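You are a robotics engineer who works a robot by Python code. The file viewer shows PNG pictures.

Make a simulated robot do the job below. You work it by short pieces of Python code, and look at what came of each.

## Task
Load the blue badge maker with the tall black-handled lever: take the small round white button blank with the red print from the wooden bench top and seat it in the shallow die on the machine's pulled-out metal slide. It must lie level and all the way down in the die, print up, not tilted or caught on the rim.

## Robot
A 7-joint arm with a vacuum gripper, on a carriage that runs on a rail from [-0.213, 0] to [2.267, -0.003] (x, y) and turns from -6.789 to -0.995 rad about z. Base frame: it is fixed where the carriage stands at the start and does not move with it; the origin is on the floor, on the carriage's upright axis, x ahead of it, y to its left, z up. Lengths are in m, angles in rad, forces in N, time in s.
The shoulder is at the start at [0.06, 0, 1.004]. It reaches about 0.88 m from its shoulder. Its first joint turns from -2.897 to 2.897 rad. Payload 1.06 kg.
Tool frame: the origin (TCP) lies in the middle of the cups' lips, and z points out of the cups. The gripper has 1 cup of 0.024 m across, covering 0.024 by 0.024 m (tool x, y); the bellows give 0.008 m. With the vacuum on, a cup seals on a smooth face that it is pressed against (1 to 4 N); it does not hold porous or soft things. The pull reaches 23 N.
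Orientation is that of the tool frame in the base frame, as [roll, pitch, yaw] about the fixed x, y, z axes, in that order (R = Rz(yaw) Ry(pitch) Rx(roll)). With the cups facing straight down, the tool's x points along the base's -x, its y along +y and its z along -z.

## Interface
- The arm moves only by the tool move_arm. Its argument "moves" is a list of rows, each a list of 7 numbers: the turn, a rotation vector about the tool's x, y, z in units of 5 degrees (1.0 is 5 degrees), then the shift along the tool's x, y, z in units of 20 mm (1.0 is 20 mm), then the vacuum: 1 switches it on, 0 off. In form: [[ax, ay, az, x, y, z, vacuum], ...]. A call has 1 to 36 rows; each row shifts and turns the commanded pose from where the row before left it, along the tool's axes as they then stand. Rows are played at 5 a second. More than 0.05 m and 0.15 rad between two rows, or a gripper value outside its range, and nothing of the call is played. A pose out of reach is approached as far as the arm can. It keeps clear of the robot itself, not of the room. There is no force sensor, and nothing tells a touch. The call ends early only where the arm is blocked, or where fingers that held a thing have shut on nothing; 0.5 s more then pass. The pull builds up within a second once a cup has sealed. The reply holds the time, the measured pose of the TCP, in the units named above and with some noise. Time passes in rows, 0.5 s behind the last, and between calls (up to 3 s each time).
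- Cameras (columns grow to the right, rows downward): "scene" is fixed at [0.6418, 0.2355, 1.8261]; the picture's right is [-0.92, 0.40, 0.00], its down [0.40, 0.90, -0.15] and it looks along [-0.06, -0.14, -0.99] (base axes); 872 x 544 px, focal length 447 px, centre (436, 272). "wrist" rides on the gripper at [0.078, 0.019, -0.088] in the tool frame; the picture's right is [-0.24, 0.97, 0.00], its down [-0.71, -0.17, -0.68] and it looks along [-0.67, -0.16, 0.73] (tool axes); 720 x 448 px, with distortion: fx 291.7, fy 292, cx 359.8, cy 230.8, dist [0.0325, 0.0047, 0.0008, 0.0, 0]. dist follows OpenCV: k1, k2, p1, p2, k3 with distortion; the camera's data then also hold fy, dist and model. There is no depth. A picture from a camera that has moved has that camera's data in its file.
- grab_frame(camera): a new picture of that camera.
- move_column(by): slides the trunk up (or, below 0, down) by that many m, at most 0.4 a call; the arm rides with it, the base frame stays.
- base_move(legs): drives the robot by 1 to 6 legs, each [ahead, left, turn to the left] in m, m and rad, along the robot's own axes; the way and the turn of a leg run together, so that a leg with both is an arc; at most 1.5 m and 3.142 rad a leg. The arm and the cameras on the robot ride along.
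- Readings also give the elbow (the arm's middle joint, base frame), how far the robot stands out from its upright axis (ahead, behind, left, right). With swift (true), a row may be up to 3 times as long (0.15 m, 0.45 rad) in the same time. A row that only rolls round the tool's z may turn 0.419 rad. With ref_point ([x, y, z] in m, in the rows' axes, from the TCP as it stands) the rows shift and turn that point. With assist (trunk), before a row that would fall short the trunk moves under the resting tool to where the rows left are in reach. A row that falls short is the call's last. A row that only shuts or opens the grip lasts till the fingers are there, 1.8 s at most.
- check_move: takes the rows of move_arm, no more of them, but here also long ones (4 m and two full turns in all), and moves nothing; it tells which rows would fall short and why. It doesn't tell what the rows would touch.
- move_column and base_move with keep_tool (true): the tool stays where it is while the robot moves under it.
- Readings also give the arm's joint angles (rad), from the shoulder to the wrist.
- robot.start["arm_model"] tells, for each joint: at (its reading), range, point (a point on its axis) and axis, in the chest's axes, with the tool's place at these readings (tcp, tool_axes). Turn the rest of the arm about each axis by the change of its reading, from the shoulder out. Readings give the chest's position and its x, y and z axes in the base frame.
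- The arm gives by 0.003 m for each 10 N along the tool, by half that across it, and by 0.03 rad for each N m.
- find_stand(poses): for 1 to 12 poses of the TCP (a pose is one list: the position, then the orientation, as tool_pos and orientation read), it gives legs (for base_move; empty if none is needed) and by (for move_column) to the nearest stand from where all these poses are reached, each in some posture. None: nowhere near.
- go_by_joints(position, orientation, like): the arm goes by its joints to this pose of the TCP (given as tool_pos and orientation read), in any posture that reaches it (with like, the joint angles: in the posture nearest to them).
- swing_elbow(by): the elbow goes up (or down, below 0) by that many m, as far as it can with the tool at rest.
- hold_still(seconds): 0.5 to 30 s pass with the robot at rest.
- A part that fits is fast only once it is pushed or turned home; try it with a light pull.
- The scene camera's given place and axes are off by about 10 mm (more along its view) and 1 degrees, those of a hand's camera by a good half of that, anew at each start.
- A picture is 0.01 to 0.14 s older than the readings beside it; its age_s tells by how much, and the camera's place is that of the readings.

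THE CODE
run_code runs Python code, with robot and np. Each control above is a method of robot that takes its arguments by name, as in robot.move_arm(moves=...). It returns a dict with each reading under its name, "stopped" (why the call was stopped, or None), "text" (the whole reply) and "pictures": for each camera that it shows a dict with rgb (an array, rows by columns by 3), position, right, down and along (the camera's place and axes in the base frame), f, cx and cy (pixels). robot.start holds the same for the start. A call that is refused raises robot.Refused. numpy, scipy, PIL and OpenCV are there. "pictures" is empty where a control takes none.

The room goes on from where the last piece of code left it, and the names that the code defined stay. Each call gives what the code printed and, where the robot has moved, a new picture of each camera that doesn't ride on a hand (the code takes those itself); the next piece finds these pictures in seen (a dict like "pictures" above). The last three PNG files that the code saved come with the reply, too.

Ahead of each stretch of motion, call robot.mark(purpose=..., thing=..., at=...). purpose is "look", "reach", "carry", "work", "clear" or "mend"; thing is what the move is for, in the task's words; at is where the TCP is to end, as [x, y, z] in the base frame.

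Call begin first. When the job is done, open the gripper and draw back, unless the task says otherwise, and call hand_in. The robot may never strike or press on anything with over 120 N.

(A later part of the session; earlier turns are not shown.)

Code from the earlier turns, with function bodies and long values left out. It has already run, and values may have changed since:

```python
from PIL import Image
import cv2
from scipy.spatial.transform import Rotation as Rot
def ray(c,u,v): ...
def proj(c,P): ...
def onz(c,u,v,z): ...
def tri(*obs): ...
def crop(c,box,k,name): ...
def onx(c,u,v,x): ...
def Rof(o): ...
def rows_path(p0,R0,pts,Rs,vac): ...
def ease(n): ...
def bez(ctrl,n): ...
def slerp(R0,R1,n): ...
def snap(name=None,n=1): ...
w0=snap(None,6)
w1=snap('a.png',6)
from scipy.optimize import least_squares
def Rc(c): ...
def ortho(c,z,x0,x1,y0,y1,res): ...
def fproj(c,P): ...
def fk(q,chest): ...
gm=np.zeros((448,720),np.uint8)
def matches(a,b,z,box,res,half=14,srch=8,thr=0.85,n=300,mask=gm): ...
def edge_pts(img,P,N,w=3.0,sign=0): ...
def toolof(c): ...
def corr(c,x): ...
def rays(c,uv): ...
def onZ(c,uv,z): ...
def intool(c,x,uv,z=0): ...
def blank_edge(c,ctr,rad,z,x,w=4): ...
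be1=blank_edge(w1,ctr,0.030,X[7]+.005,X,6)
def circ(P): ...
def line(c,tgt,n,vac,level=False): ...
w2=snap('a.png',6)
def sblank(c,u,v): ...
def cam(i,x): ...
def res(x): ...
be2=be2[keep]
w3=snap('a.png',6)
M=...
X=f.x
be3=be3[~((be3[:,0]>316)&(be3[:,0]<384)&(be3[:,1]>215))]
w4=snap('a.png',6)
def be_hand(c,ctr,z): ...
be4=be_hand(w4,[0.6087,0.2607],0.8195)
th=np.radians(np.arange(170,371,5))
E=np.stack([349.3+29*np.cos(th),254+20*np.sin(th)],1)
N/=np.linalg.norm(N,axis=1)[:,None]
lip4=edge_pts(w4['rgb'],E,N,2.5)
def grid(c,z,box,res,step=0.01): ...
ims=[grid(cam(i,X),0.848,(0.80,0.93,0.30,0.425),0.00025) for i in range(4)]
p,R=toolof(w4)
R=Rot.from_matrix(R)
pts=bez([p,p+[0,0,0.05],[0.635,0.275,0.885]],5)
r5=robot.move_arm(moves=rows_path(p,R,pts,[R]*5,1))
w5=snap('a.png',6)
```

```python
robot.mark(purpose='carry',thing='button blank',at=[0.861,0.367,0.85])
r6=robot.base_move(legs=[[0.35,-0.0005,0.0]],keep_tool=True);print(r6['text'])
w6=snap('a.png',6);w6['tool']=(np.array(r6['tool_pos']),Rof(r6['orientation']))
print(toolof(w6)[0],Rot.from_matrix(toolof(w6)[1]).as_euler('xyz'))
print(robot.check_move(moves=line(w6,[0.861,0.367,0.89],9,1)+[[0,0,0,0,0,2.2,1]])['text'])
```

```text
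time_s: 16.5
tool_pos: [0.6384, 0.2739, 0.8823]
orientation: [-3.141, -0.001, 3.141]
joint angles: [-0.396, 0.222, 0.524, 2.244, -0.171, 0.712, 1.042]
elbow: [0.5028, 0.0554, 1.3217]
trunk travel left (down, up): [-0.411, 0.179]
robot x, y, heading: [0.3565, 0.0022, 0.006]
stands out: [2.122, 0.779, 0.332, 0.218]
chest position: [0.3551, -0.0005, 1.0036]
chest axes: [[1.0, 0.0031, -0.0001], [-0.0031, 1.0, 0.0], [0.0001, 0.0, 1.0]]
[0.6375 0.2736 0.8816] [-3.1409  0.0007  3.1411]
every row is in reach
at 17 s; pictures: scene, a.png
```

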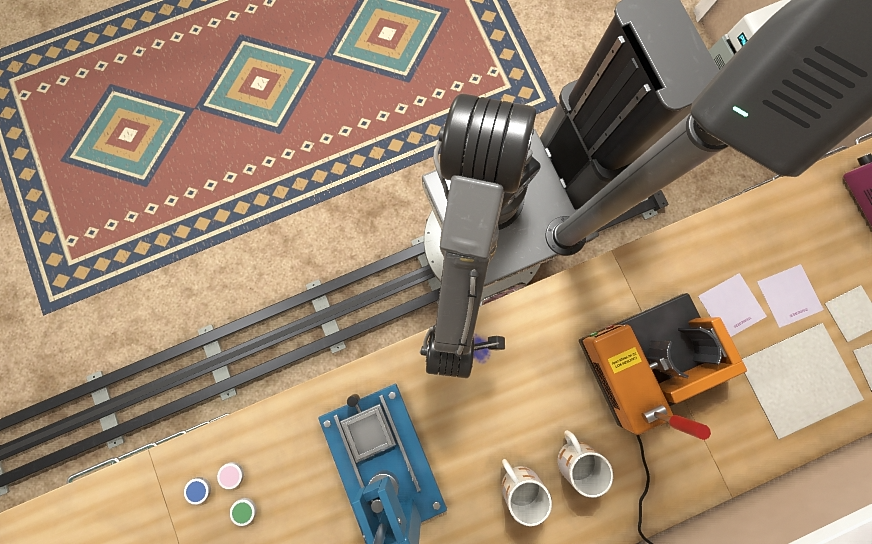

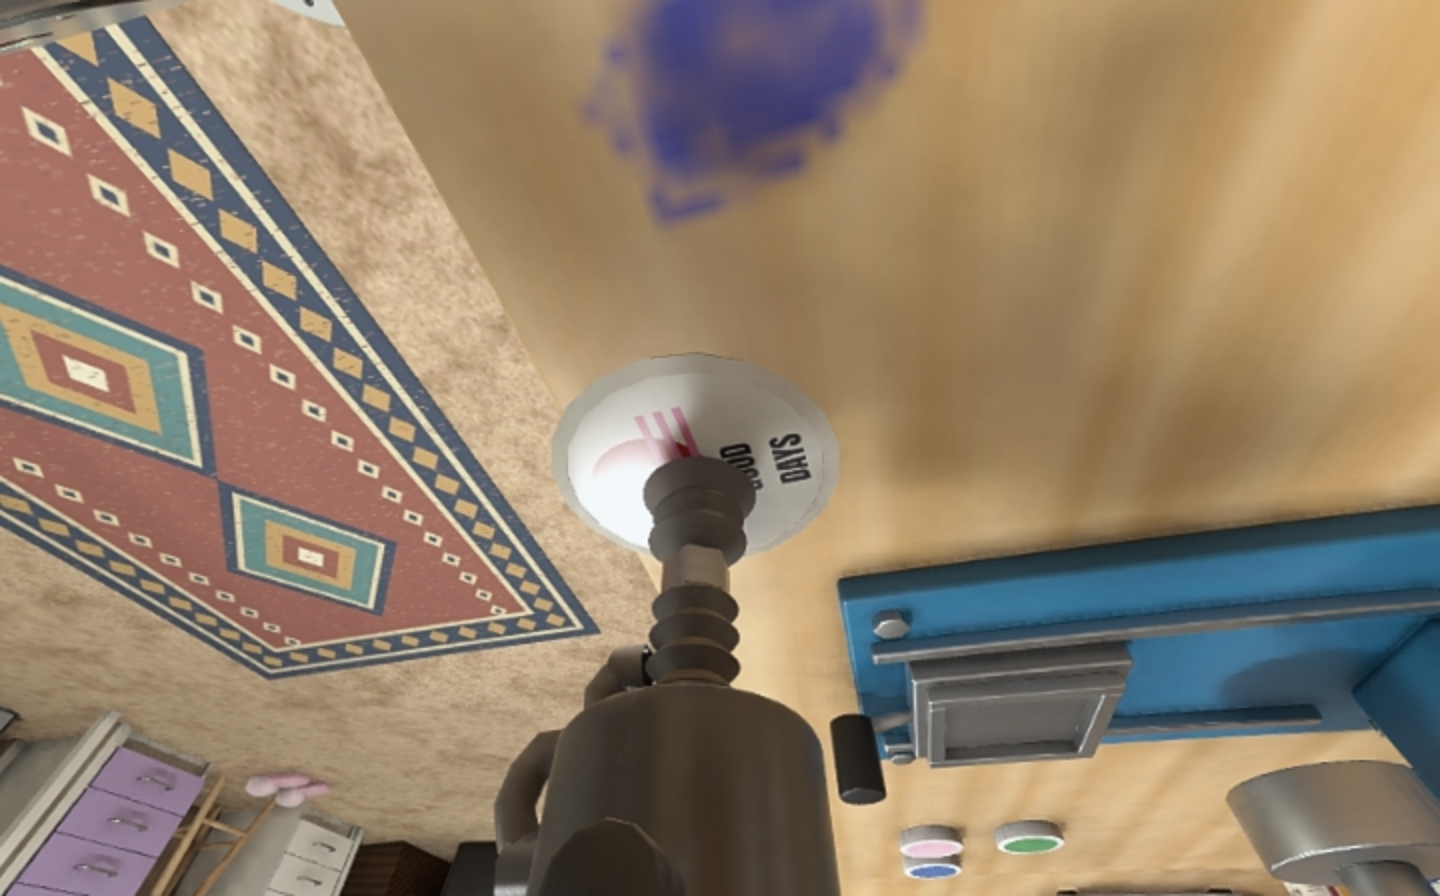

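```python
robot.mark(purpose='carry',thing='button blank',at=[0.861,0.367,0.85])
r7=robot.move_arm(moves=line(w6,[0.755,0.318,0.888],5,1));print(r7['text'])
w7=snap('a.png',8);w7['tool']=(np.array(r7['tool_pos']),Rof(r7['orientation']))
print(toolof(w7)[0],Rot.from_matrix(toolof(w7)[1]).as_euler('xyz'))
```

```text
time_s: 17.9
tool_pos: [0.757, 0.3191, 0.8877]
orientation: [-3.141, -0.003, 3.141]
joint angles: [-0.396, 0.497, 0.436, 1.82, -0.265, 0.883, 0.958]
elbow: [0.5814, 0.0871, 1.2788]
joints allow a turn about the tool's z of: [2.967, -4.538]
trunk travel left (down, up): [-0.411, 0.179]
robot x, y, heading: [0.3564, 0.0022, 0.006]
stands out: [2.122, 0.779, 0.377, 0.218]
chest position: [0.3549, -0.0005, 1.0036]
chest axes: [[1.0, 0.0031, -0.0001], [-0.0031, 1.0, 0.0], [0.0001, 0.0, 1.0]]
[0.7563 0.3203 0.8863] [-3.1411 -0.0013 -3.1398]
at 18 s; pictures: scene, a.png
```

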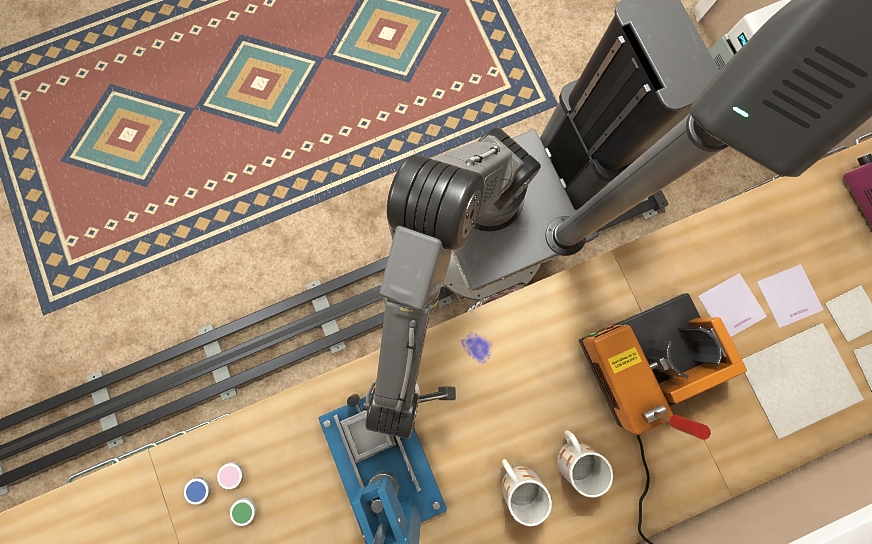

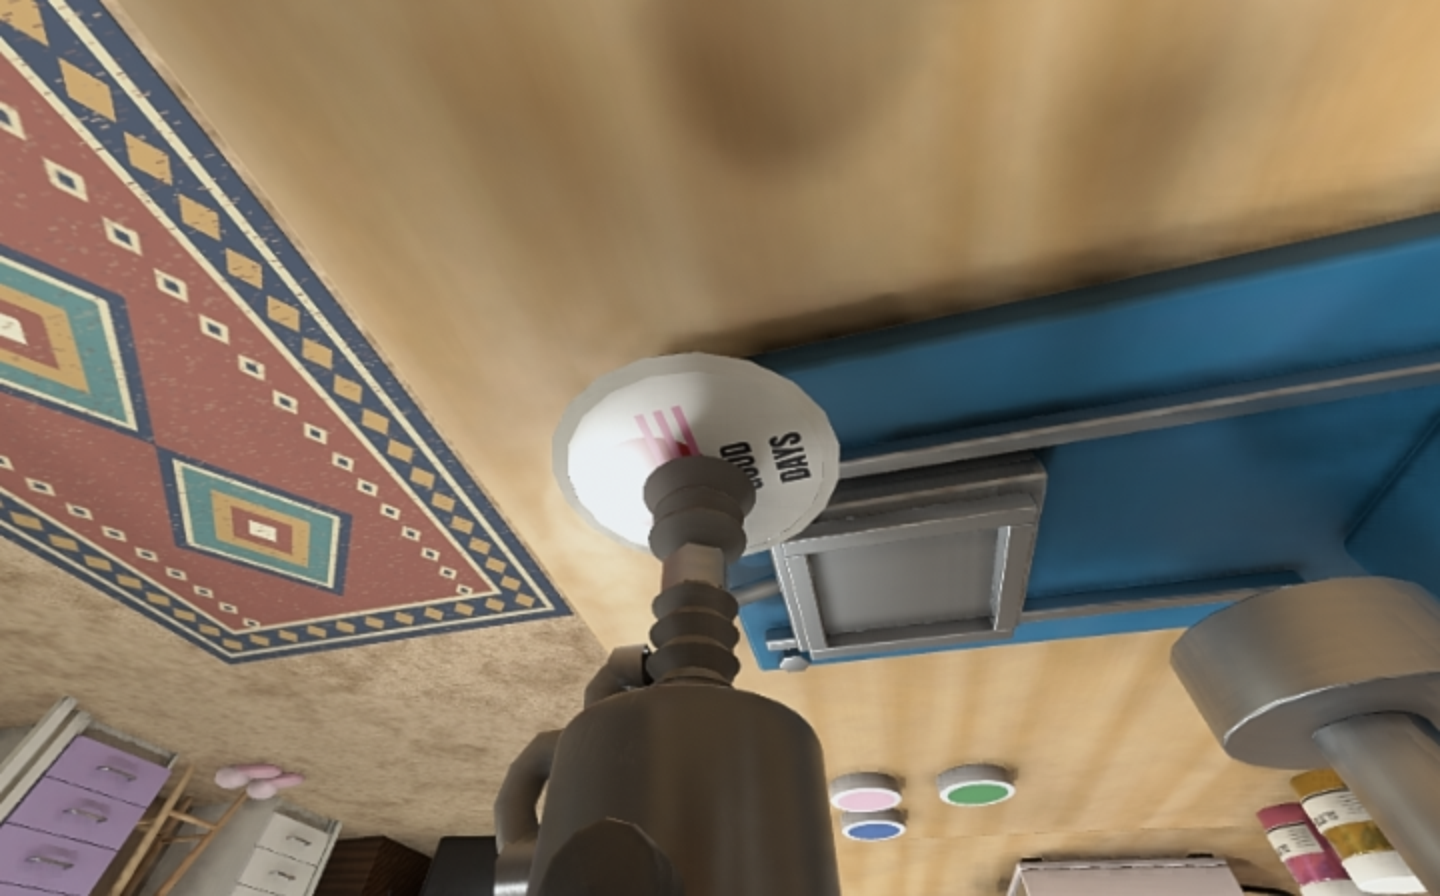

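```python
crop(w7,(375,220,535,345),8,'a.png')
crop(w6,(445,312,575,392),9,'c.png')
ims=[grid(corr(c,X),0.852,(0.80,0.92,0.31,0.425),0.0002) for c in (w6,w7)]
Image.fromarray(np.hstack(ims)).save('b.png')
def hand_blank(c,z0=0.003):
    p,R=toolof(c);k=corr(c,X);th=np.radians(np.arange(0,360,3))
    P=fproj(k,p+(np.array([0.0007,-0.0005,z0])+0.0305*np.stack([np.cos(th),np.sin(th),0*th],1))@R.T)
    T=np.roll(P,-1,0)-np.roll(P,1,0);N=np.c_[T[:,1],-T[:,0]];N/=np.linalg.norm(N,axis=1)[:,None]
    e=edge_pts(c['rgb'],P,N,2.5);e=e[~((e[:,0]>316)&(e[:,0]<384)&(e[:,1]>225))]
    return e
for c,z0 in ((w4,0),(w5,0.0005),(w6,0.003),(w7,0.003)):
    e=hand_blank(c,z0)
    for z in (z0-0.001,z0,z0+0.001): print(z,circ(intool(c,X,e,z))[0]*1000)
    print()
```

```text
-0.001 [ 1.5961 -0.2739 30.1029]
0 [ 0.611  -0.5715 30.4588]
0.001 [-0.3742 -0.869  30.8148]

-0.0005 [ 1.7405 -0.2358 30.0295]
0.0005 [ 0.7629 -0.5312 30.3824]
0.0015 [-0.2147 -0.8267 30.7354]

0.002 [ 2.1831 -0.0906 29.8668]
0.003 [ 1.2385 -0.3758 30.2078]
0.004 [ 0.294  -0.661  30.5488]

0.002 [ 2.3794  0.0716 29.8069]
0.003 [ 1.4371 -0.2118 30.147 ]
0.004 [ 0.4949 -0.4953 30.4872]
at 18 s; pictures: a.png, c.png, b.png
```

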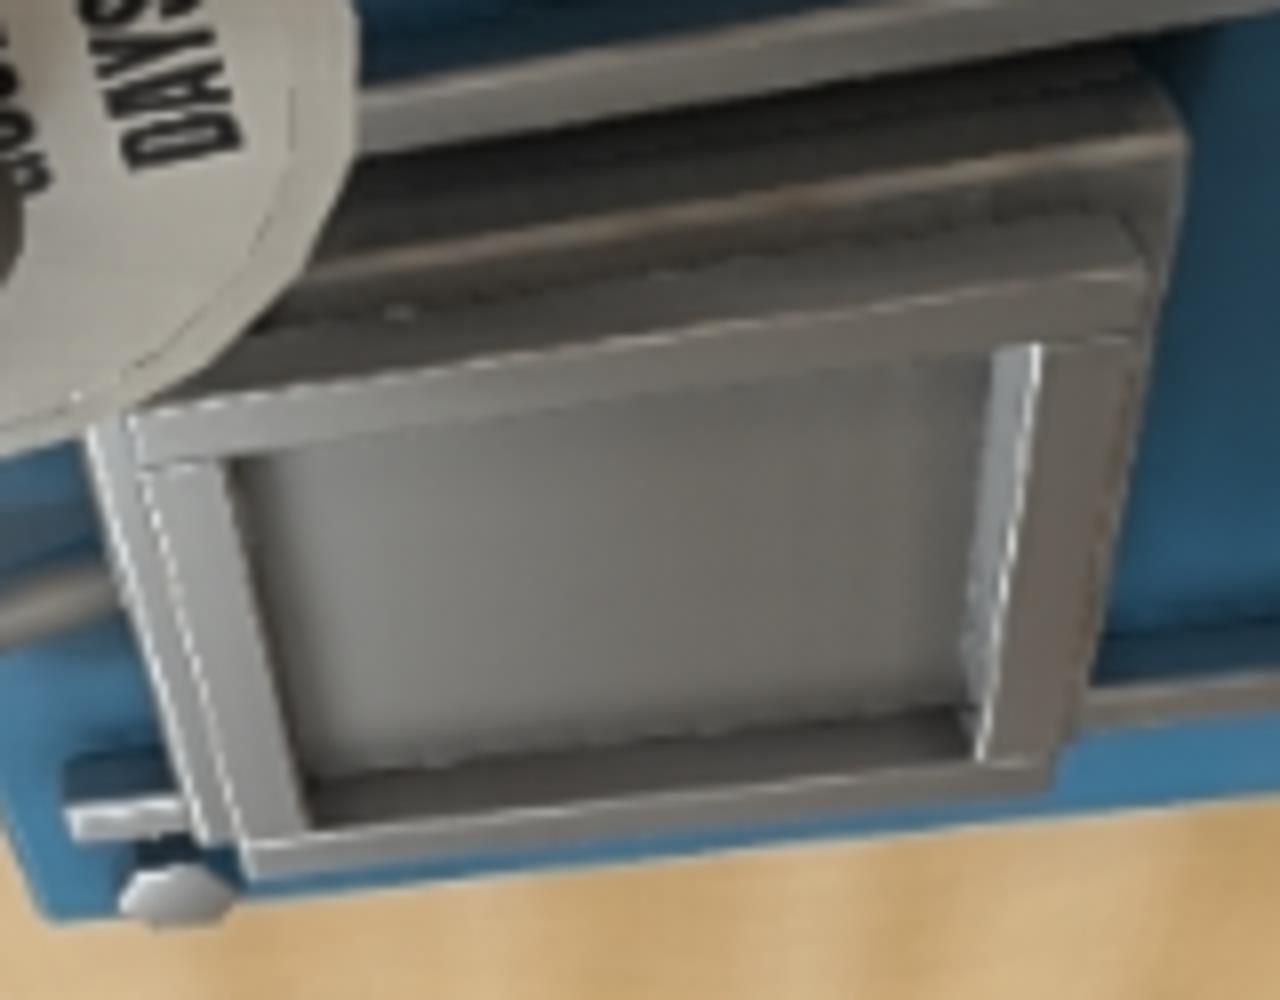

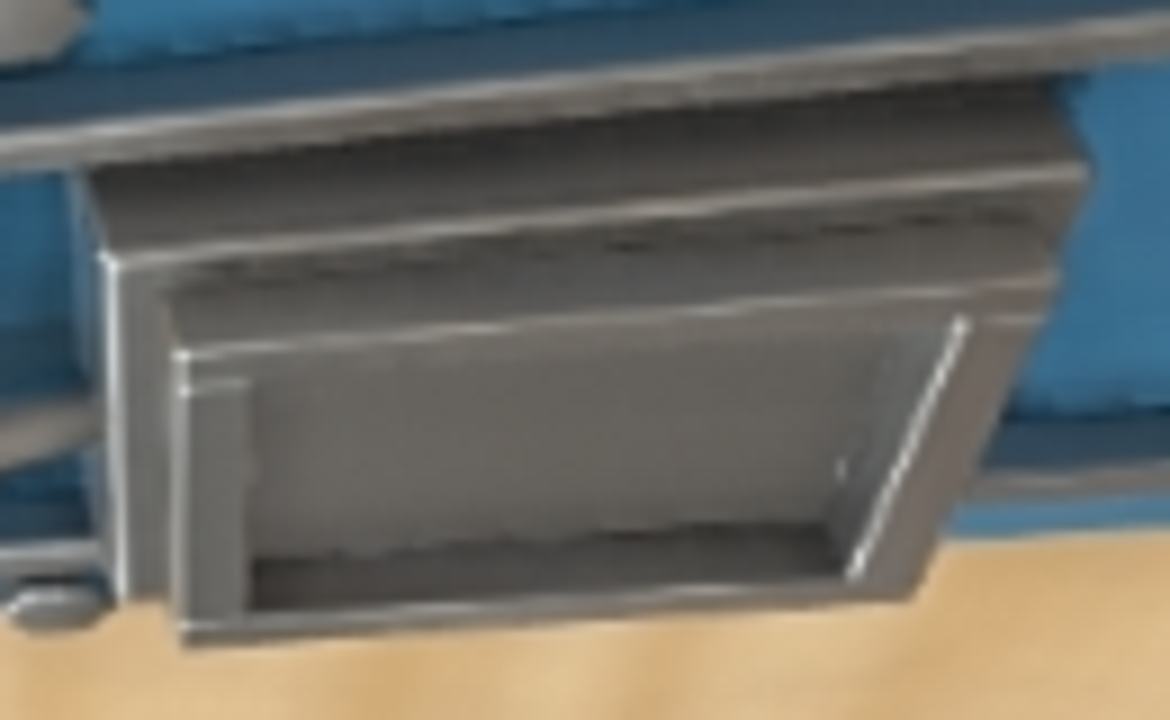

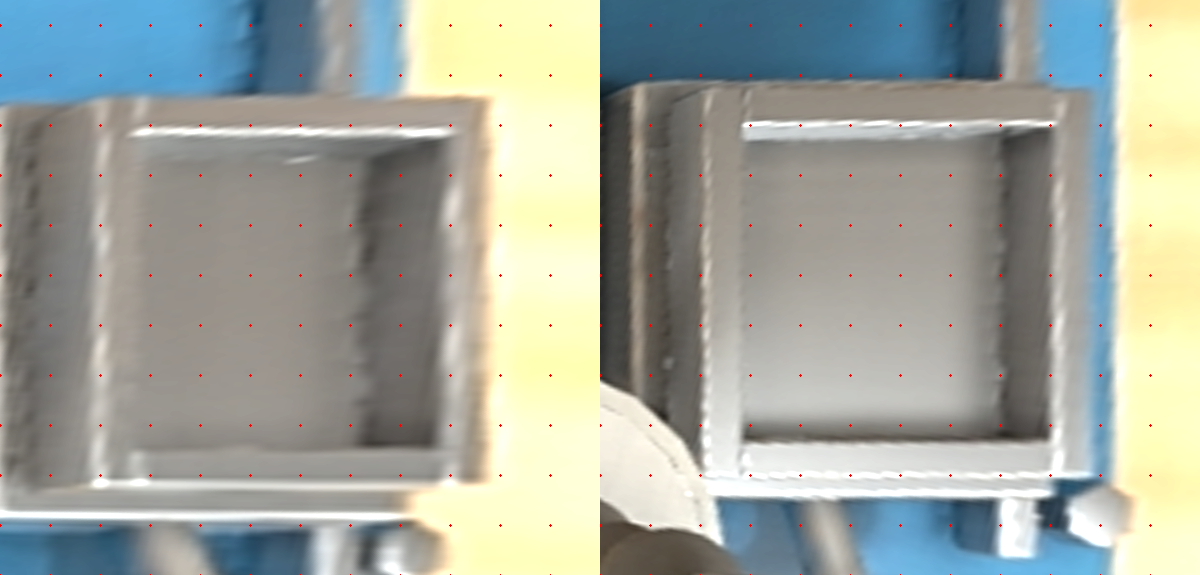

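```python
robot.mark(purpose='carry',thing='button blank',at=[0.8606,0.369,0.852])
p,R=toolof(w7);R=Rot.from_matrix(R)
pts=bez([p,[0.84,0.360,0.888],[0.8603,0.3686,0.876]],6)
r8=robot.move_arm(moves=rows_path(p,R,pts,[R]*6,1));print(r8['text'])
w8=snap('a.png',8);w8['tool']=(np.array(r8['tool_pos']),Rof(r8['orientation']))
print(toolof(w8)[0],Rot.from_matrix(toolof(w8)[1]).as_euler('xyz'))
crop(w8,(240,110,460,300),6,'b.png')
```

```text
time_s: 19.4
tool_pos: [0.8579, 0.3664, 0.8784]
orientation: [-3.141, -0.001, 3.141]
joint angles: [-0.452, 0.796, 0.38, 1.33, -0.309, 1.075, 0.876]
elbow: [0.643, 0.1277, 1.2089]
joints allow a turn about the tool's z of: [2.793, -4.189]
trunk travel left (down, up): [-0.411, 0.179]
robot x, y, heading: [0.3564, 0.0022, 0.006]
stands out: [2.122, 0.779, 0.422, 0.218]
chest position: [0.3548, -0.0006, 1.0036]
chest axes: [[1.0, 0.0031, 0.0], [-0.0031, 1.0, 0.0001], [0.0, -0.0001, 1.0]]
[0.858  0.3686 0.8773] [ 3.1404 -0.0018 -3.1395]
at 19 s; pictures: scene, a.png, b.png
```

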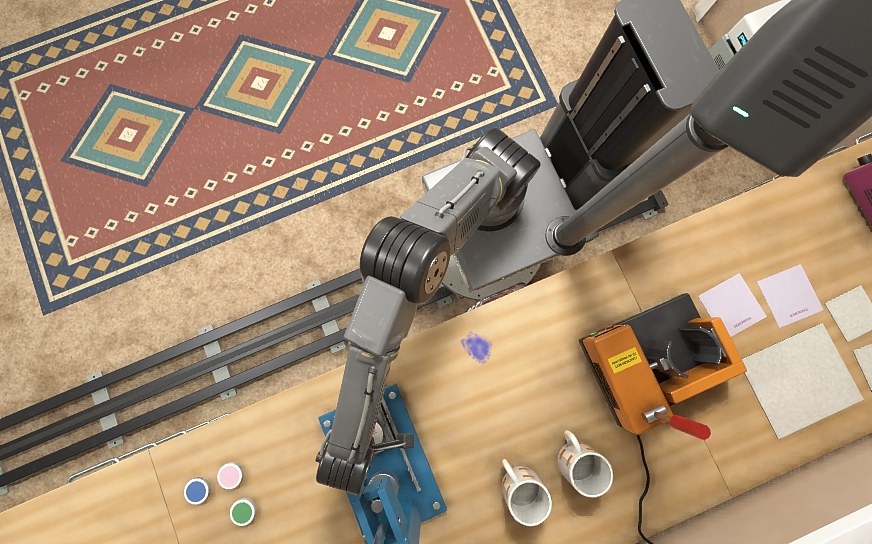

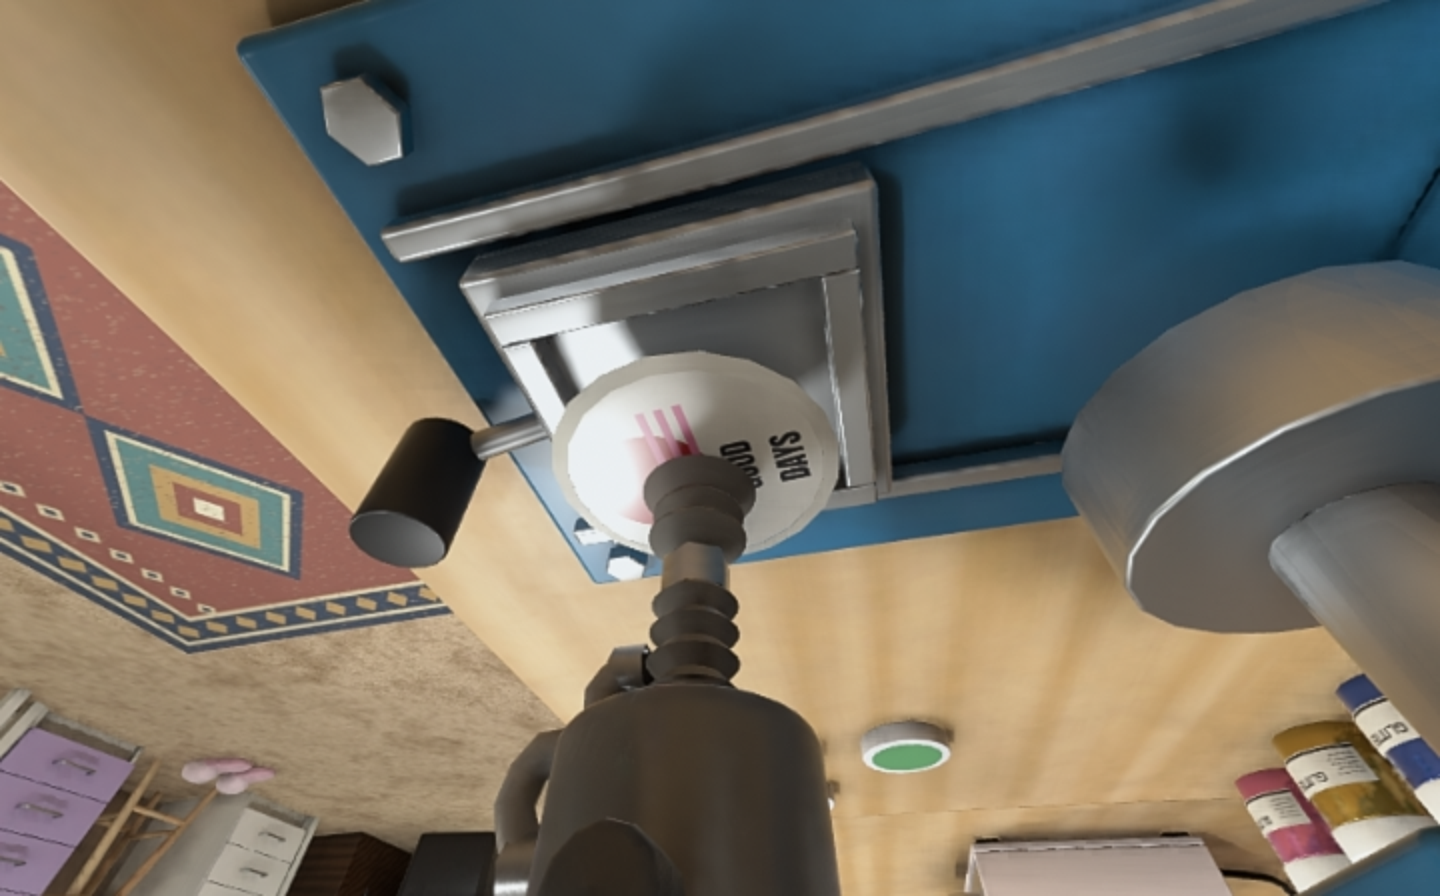

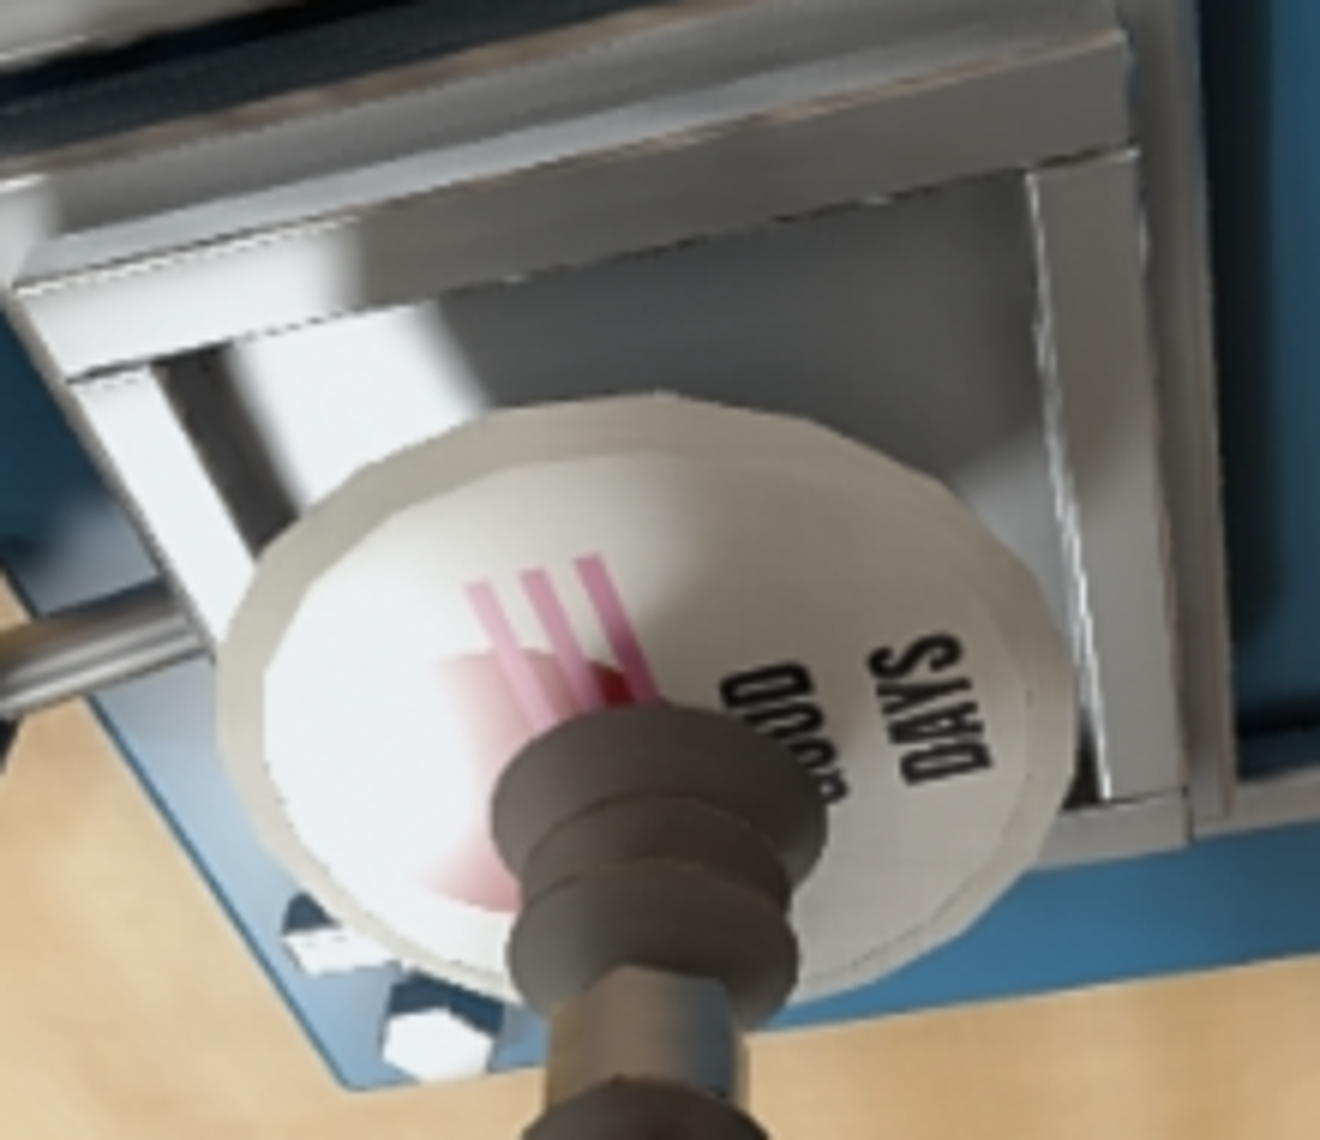

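```python
frames=[w0,w1,w2,w3,w4,w5,w6,w7,w8]
def cv(x0,y0,k,d): return {n:np.array([x0+u/k-.5,y0+v/k-.5]) for n,(u,v) in d.items()}
D={8:cv(240,110,6,{'i--':(152,362),'i-+':(1026,170),'i++':(1102,802),'o--':(12,289),'o-+':(1127,31),'o++':(1192,846)}),
7:cv(375,220,8,{'i--':(224,458),'i-+':(1034,343),'i++':(979,760),'i+-':(309,830),'o--':(126,416),'o-+':(1147,264),'o++':(1050,788),'o+-':(250,877)}),
6:cv(445,312,9,{'i--':(251,384),'i-+':(962,322),'i++':(850,578),'i+-':(246,617),'o--':(180,354),'o-+':(1060,278),'o++':(916,598),'o+-':(180,647)}),
3:cv(425,365,7,{'i--':(528,374),'i-+':(1127,347),'i++':(1003,488),'i+-':(502,500),'o--':(472,356),'o-+':(1217,321),'o++':(1055,503),'o+-':(442,517)}),
1:cv(410,290,9,{'i--':(433,512),'i-+':(888,460),'i++':(848,648),'i+-':(443,675),'o--':(387,492),'o-+':(941,433),'o++':(893,660),'o+-':(403,696)})}
mh=gm.copy();cv2.ellipse(mh,(348,230),(80,60),0,0,360,1,-1)
for c in frames[4:]: c['mask']=mh
def floor_mask(c):
    k=corr(c,X);vv,uu=np.mgrid[0:448,0:720];P=onZ(k,np.c_[uu.ravel(),vv.ravel()],0.816)
    m=((P[:,1]>0.205).reshape(448,720)|(c.get('mask',gm)>0)).astype(np.uint8)
    kn=fproj(k,[[0.860,0.293,0.87]])[0];cv2.circle(m,(int(kn[0]),int(kn[1])),34,1,-1)
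    k['mask']=m;return k
M=[m for m in M if m[2]=='b']
fm=[floor_mask(c) for c in frames]
for j in range(1,9): M.append((0 if j==1 else 1,j,'f',matches(fm[0 if j==1 else 1],fm[j],0.0,(0.3,2.6,-1.7,-0.2),0.004,n=90,thr=0.9)))
for j in (4,5,6): M.append((3,j,'b',matches(corr(w3,X),corr(frames[j],X),0.816,(0.535,0.63,0.25,0.35),0.0004,half=12,srch=10,thr=0.85)))
print([(m[0],m[1],m[2],len(m[3])) for m in M])
def potc(c,P,test):
    u,v=fproj(corr(c,X),[P])[0].round().astype(int)
    if v>436 or u>700: return None
    a=c['rgb'][v-12:v+12,u-24:u+24].astype(float);m=test(a)
    wgt=np.clip(m/m.max()*2-0.5,0,1);yy,xx=np.mgrid[v-12:v+12,u-24:u+24]
    return np.array([(wgt*xx).sum(),(wgt*yy).sum()])/wgt.sum()
G={i:potc(frames[i],[1.163,0.413,0.828],lambda a:a[...,1]-a[...,0]) for i in (0,1,5,6,7,8)};print(G)
# params: mount6, zf, zb, die(cx,cy,z,yaw,a,b), blank(x,y,z,r), blank first (x,y), pot3, df, per-frame 6
def diept(d,n):
    h=d[4] if n[0]=='i' else d[5];sx=1 if n[1]=='+' else -1;sy=1 if n[2]=='+' else -1
    c,s_=np.cos(d[3]),np.sin(d[3]);return np.array([d[0]+h*(c*sx-s_*sy),d[1]+h*(s_*sx+c*sy),d[2]])
NP=24
def camY(i,y):
    c=corr(corr(frames[i],y),y[NP+6*i:NP+6+6*i]);c['f']=c['f']*(1+y[23]);c['fy']=c['fy']*(1+y[23]);return c
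def resY(y,parts=False):
    cs=[camY(i,y) for i in range(len(frames))];r={}
    r['m']=np.concatenate([(fproj(cs[j],onZ(cs[i],m[:,:2],y[6] if k=='f' else y[7]))-m[:,2:]).ravel()/(0.25 if k=='f' else 0.5) for i,j,k,m in M if len(m)])
    r['d']=np.concatenate([(fproj(cs[i],[diept(y[8:14],n) for n in d])-np.array(list(d.values()))).ravel()/0.35 for i,d in D.items()])
    r['b']=np.concatenate([(np.linalg.norm(onZ(cs[i],e,y[16])[:,:2]-cc,axis=1)-y[17])/0.0004 for i,e,cc in ((1,be1,y[18:20]),(2,be2,y[14:16]),(3,be3,y[14:16]))])
    r['g']=np.concatenate([(fproj(cs[i],y[20:23])[0]-g)/0.4 for i,g in G.items() if g is not None])
    r['p']=np.r_[y[:3]/0.01,(y[3:6]-X[3:6])/0.0001,(y[6]-0.002)/0.005,y[23]/0.002,(y[NP:].reshape(-1,6)/([0.002]*3+[0.0007]*3)).ravel()]
    return r if parts else np.concatenate(list(r.values()))
y0=np.r_[X[:8],0.860,0.368,0.852,0,0.0315,0.0385,0.6087,0.2607,0.8195,0.0305,0.511,0.278,1.163,0.413,0.828,0,np.zeros(6*9)]
f=least_squares(resY,y0,loss='soft_l1',x_scale=0.002);Y=f.x;sd=np.sqrt(np.diag(np.linalg.inv(f.jac.T@f.jac)))
np.set_printoptions(precision=2,suppress=True,linewidth=150)
print(Y[:NP]*1000,'\n',sd[:NP]*1000,'\n',Y[NP:].reshape(-1,6)*1000,{k:round(v.std(),2) for k,v in resY(Y,True).items()})
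```

```text
[(0, 1, 'b', 18), (1, 2, 'b', 14), (1, 3, 'b', 13), (2, 3, 'b', 29), (0, 1, 'f', 90), (1, 2, 'f', 90), (1, 3, 'f', 90), (1, 4, 'f', 89), (1, 5, 'f', 90), (1, 6, 'f', 90), (1, 7, 'f', 89), (1, 8, 'f', 76), (3, 4, 'b', 61), (3, 5, 'b', 30), (3, 6, 'b', 15)]
{0: array([634.7149, 315.0763]), 1: array([496.7618, 401.3878]), 5: array([516.207 , 422.6105]), 6: array([514.9634, 422.0889]), 7: array([488.438 , 396.4893]), 8: array([453.1579, 378.14  ])}
[  -3.77    2.73    0.36    3.92   -7.32   -3.98   -4.29  815.69  861.68  368.38  851.39    2.6    31.75   39.05  609.7   260.41  819.18   30.53
  511.62  277.12 1164.07  415.69  826.12    1.33] 
 [1.45 1.62 1.61 0.1  0.1  0.1  1.95 0.47 0.8  0.64 0.48 2.37 0.12 0.13 0.57 0.36 0.49 0.08 0.47 0.35 2.33 1.21 0.83 1.95] 
 [[ 0.34  0.7  -0.26  0.09  0.15 -0.46]
 [ 1.61  0.73  0.31 -0.71  0.16  0.29]
 [-0.57  2.31  3.1  -0.21  0.27 -0.04]
 [ 0.47 -0.44  0.13  0.51  0.08  0.79]
 [-0.56 -1.11 -0.75  0.11 -0.77 -0.97]
 [ 0.04 -0.12 -1.29 -0.07 -0.22  0.47]
 [ 0.45  1.14 -0.51  0.59  0.27  0.15]
 [-0.   -1.17  0.77  0.09  0.2  -0.16]
 [-2.56 -1.51 -0.29 -0.47 -0.34 -0.25]] {'m': np.float64(1.08), 'd': np.float64(0.95), 'b': np.float64(0.36), 'g': np.float64(0.22), 'p': np.float64(0.58)}
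at 19 s; pictures: none, as the robot has not moved
```

```python
c4=camY(4,Y);c8=camY(8,Y)
b4=circ(onZ(c4,hand_blank(w4,0),Y[16]));print('on bench in w4',b4[0]*1000)
B4=np.r_[b4[0][:2],Y[16]]
bc=(B4-c4['position'])@Rc(c4); axc=np.array([0,0,-1.])@Rc(c4)
e8=hand_blank(w8,0.004)
for t in (0.003,0.004,0.005):
    B=c8['position']+Rc(c8)@(bc+t*axc);print(t,B*1000,circ(onZ(c8,e8,B[2]))[0]*1000)
print('die',Y[8:14]*1000,'tilt of blank normal',Rc(c8)@axc*1000)
for n,uv in D[8].items(): print(n,(onZ(c8,[uv],Y[10])[0]-diept(Y[8:14],n))*1000)
def overlay(c,k,d,box,z,name,extra=[]):
    im=np.array(Image.fromarray(c['rgb']).crop(box).resize(((box[2]-box[0])*z,(box[3]-box[1])*z),Image.BICUBIC))
    def dots(P,col):
        for u,v in (fproj(k,P)+0.5-box[:2])*z: cv2.circle(im,(int(round(u)),int(round(v))),1,col,-1)
    for t in 'io':
        Q=[diept(d,t+n) for n in ('--','-+','++','+-','--')]
        dots(np.concatenate([np.linspace(Q[i],Q[i+1],30) for i in range(4)]),(255,0,0))
    for P,col in extra: dots(P,col)
    Image.fromarray(im).save(name)
def ring(B,r=0.0305):
    th=np.linspace(0,2*np.pi,100);return B+r*np.stack([np.cos(th),np.sin(th),0*th],1)
B=c8['position']+Rc(c8)@(bc+0.004*axc)
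overlay(w8,c8,Y[8:14],(235,105,460,300),6,'a.png',[(ring(B),(0,255,0)),(ring(np.r_[B[:2],Y[10]]),(0,255,255))])
c7=camY(7,Y)
o,d=ray(c7,375+960/8-.5,220+705/8-.5);print('floor',o+d*(Y[8]+Y[12]-0.0002-o[0])/d[0])
o,d=ray(camY(3,Y),425+978/7-.5,365+433/7-.5);print('floor',(o+d*(Y[8]+Y[12]-0.0002-o[0])/d[0])*1000)
np.set_printoptions(precision=4,suppress=True,linewidth=150)
```

```text
on bench in w4 [609.89 260.24  30.57]
0.003 [857.51 367.22 874.55] [856.38 367.63  30.16]
0.004 [857.5  367.22 873.55] [857.33 367.35  30.5 ]
0.005 [857.5  367.21 872.55] [858.27 367.06  30.84]
die [861.68 368.38 851.39   2.6   31.75  39.05] tilt of blank normal [  -3.21   -1.42 -999.99]
i-- [ 0.27 -0.27  0.  ]
i-+ [0.36 0.08 0.  ]
i++ [-0.46 -0.36  0.  ]
o-- [-0.12  0.16  0.  ]
o-+ [-0.11  0.07  0.  ]
o++ [ 0.15 -0.03  0.  ]
floor [0.89 0.4  0.85]
floor [893.23 400.18 845.31]
at 19 s; pictures: a.png
```

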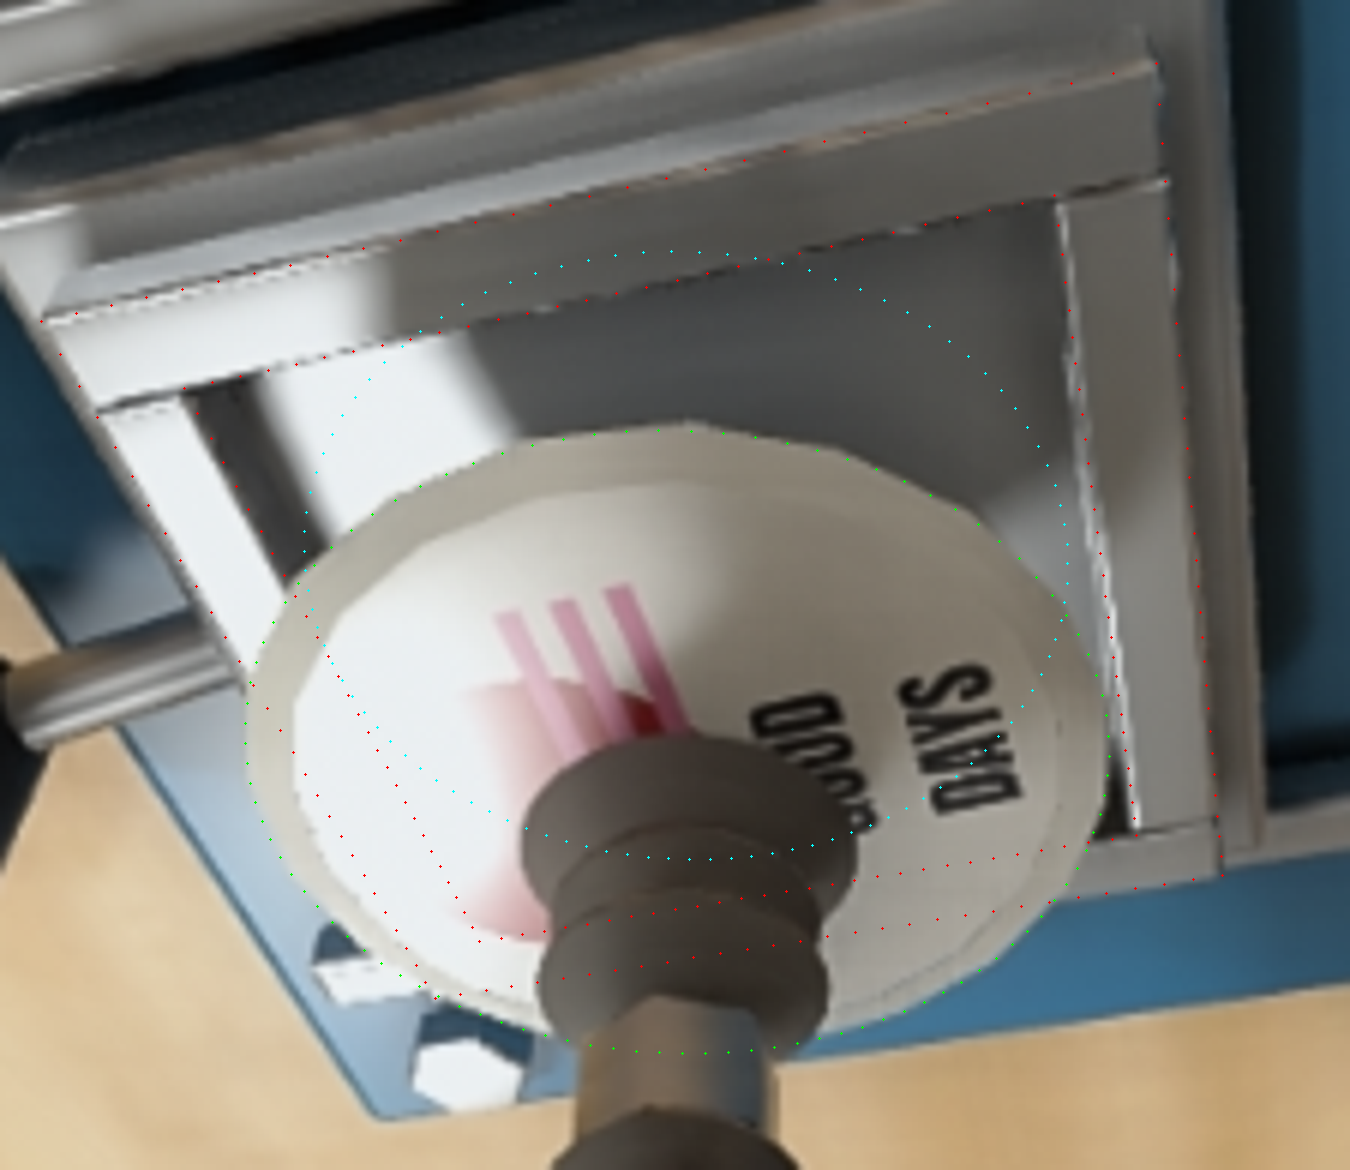

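```python
fr=list(frames);w8b=snap(None,4);frames=fr
g=lambda c,b:cv2.cvtColor(c['rgb'],cv2.COLOR_RGB2GRAY)[b[1]:b[3],b[0]:b[2]].astype(np.float32)
sh=cv2.phaseCorrelate(g(w8,(100,10,460,170)),g(w8b,(100,10,460,170)))[0];print(w8b['position']-w8['position'],sh)
if np.hypot(*sh)<0.5:
    robot.mark(purpose='carry',thing='button blank',at=[0.8622,0.3698,0.851])
    p,R=toolof(w8);R=Rot.from_matrix(R)
    pts=p+np.array([[2.2,0.7,-6],[3.8,1.1,-12],[3.8,1.1,-15]])/1000
    r9=robot.move_arm(moves=rows_path(p,R,pts,[R]*3,1));print(r9['text'])
    w9=snap(None,8)
    print(toolof(w9)[0],Rot.from_matrix(toolof(w9)[1]).as_euler('xyz'))
    crop(w9,(235,125,465,305),6,'b.png')
```

```text
[ 0. -0. -0.] (0.0006593435454362861, -0.0070576867966991585)
time_s: 20.4
tool_pos: [0.8632, 0.3684, 0.8626]
orientation: [-3.141, -0.001, 3.141]
joint angles: [-0.456, 0.829, 0.372, 1.318, -0.316, 1.052, 0.874]
elbow: [0.6483, 0.1276, 1.201]
joints allow a turn about the tool's z of: [2.793, -4.189]
trunk travel left (down, up): [-0.411, 0.179]
robot x, y, heading: [0.3564, 0.0022, 0.006]
stands out: [2.122, 0.779, 0.423, 0.218]
chest position: [0.3549, -0.0005, 1.0036]
chest axes: [[1.0, 0.0031, -0.0001], [-0.0031, 1.0, 0.0], [0.0001, 0.0, 1.0]]
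[0.8624 0.3691 0.8606] [ 3.1413 -0.0009 -3.141 ]
at 20 s; pictures: scene, b.png
```

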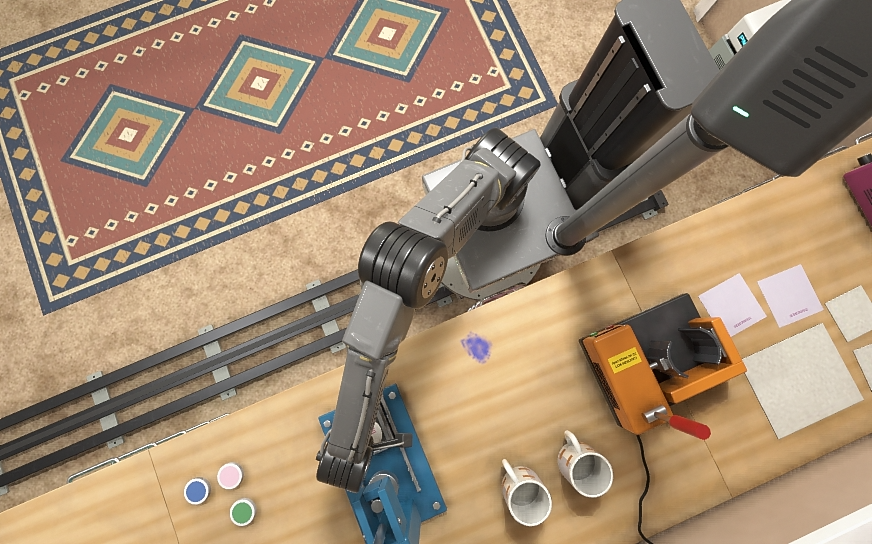

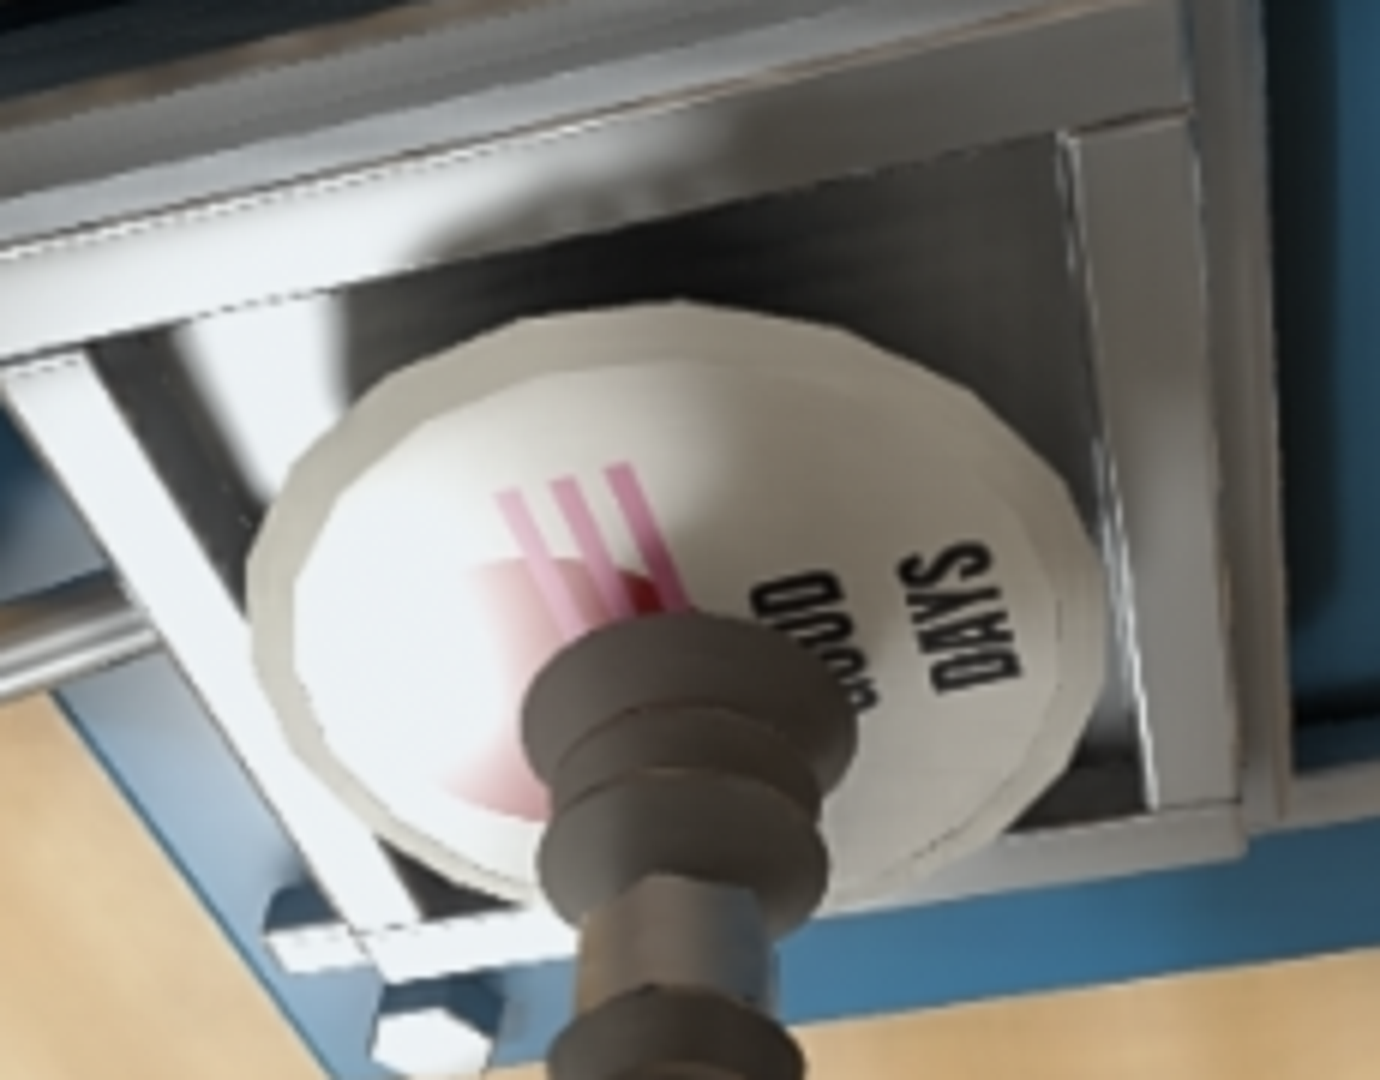

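```python
frames=[w0,w1,w2,w3,w4,w5,w6,w7,w8,w9];w9['mask']=mh
D[9]=cv(235,125,6,{'i--':(82,343),'i-+':(1074,130),'i++':(1151,810),'i+-':(423,921),'o++':(1248,855),'o+-':(386,985)})
M.append((1,9,'f',matches(fm[1],floor_mask(w9),0.0,(0.3,2.6,-1.7,-0.2),0.004,n=90,thr=0.9)))
G[9]=potc(w9,[1.163,0.415,0.826],lambda a:a[...,1]-a[...,0])
f=least_squares(resY,np.r_[Y,np.zeros(6)],loss='soft_l1',x_scale=0.002);Y=f.x
np.set_printoptions(precision=2)
print(Y[:NP]*1000,'\n',Y[NP:].reshape(-1,6)[-2:]*1000,{k:round(v.std(),2) for k,v in resY(Y,True).items()})
c4=camY(4,Y);c9=camY(9,Y)
B4=np.r_[circ(onZ(c4,hand_blank(w4,0),Y[16]))[0][:2],Y[16]]
bc=(B4-c4['position'])@Rc(c4); axc=np.array([0,0,-1.])@Rc(c4)
e9=hand_blank(w9,0.004)
for t in (0.0035,0.004,0.0045):
    B=c9['position']+Rc(c9)@(bc+t*axc);print(t,B*1000,circ(onZ(c9,e9,B[2]))[0]*1000)
print('die',Y[8:14]*1000,'tilt',Rc(c9)@axc*1000)
for n,uv in D[9].items(): print(n,(onZ(c9,[uv],Y[10])[0]-diept(Y[8:14],n))*1000)
B=c9['position']+Rc(c9)@(bc+0.0042*axc)
overlay(w9,c9,Y[8:14],(220,115,460,300),6,'a.png',[(ring(B),(0,255,0)),(ring(np.r_[B[:2],Y[10]]),(0,255,255))])
```

```text
[  -4.58    3.39    0.13    3.92   -7.32   -3.98   -5.31  815.5   861.88  368.55  851.33    2.68   31.71   39.05  610.    260.48  818.99   30.54
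  511.85  277.14 1163.98  415.91  826.13    2.55] 
 [[-2.42 -1.44 -0.26 -0.35 -0.38 -0.21]
 [-1.56 -0.26 -0.22 -0.16  0.49 -0.76]] {'m': np.float64(1.06), 'd': np.float64(1.18), 'b': np.float64(0.37), 'g': np.float64(0.32), 'p': np.float64(0.61)}
0.0035 [862.4  368.17 858.17] [861.57 368.55  30.28]
0.004 [862.4  368.17 857.67] [862.04 368.4   30.45]
0.0045 [862.4  368.17 857.17] [862.51 368.26  30.62]
die [861.88 368.55 851.33   2.68  31.71  39.05] tilt [  -2.92   -1.23 -999.99]
i-- [ 0.15 -0.12  0.  ]
i-+ [0.23 0.55 0.  ]
i++ [-0.59 -0.05  0.  ]
i+- [-0.69 -0.7   0.  ]
o++ [-0.15  0.13  0.  ]
o+- [ 0.21 -0.11  0.  ]
at 20 s; pictures: a.png
```

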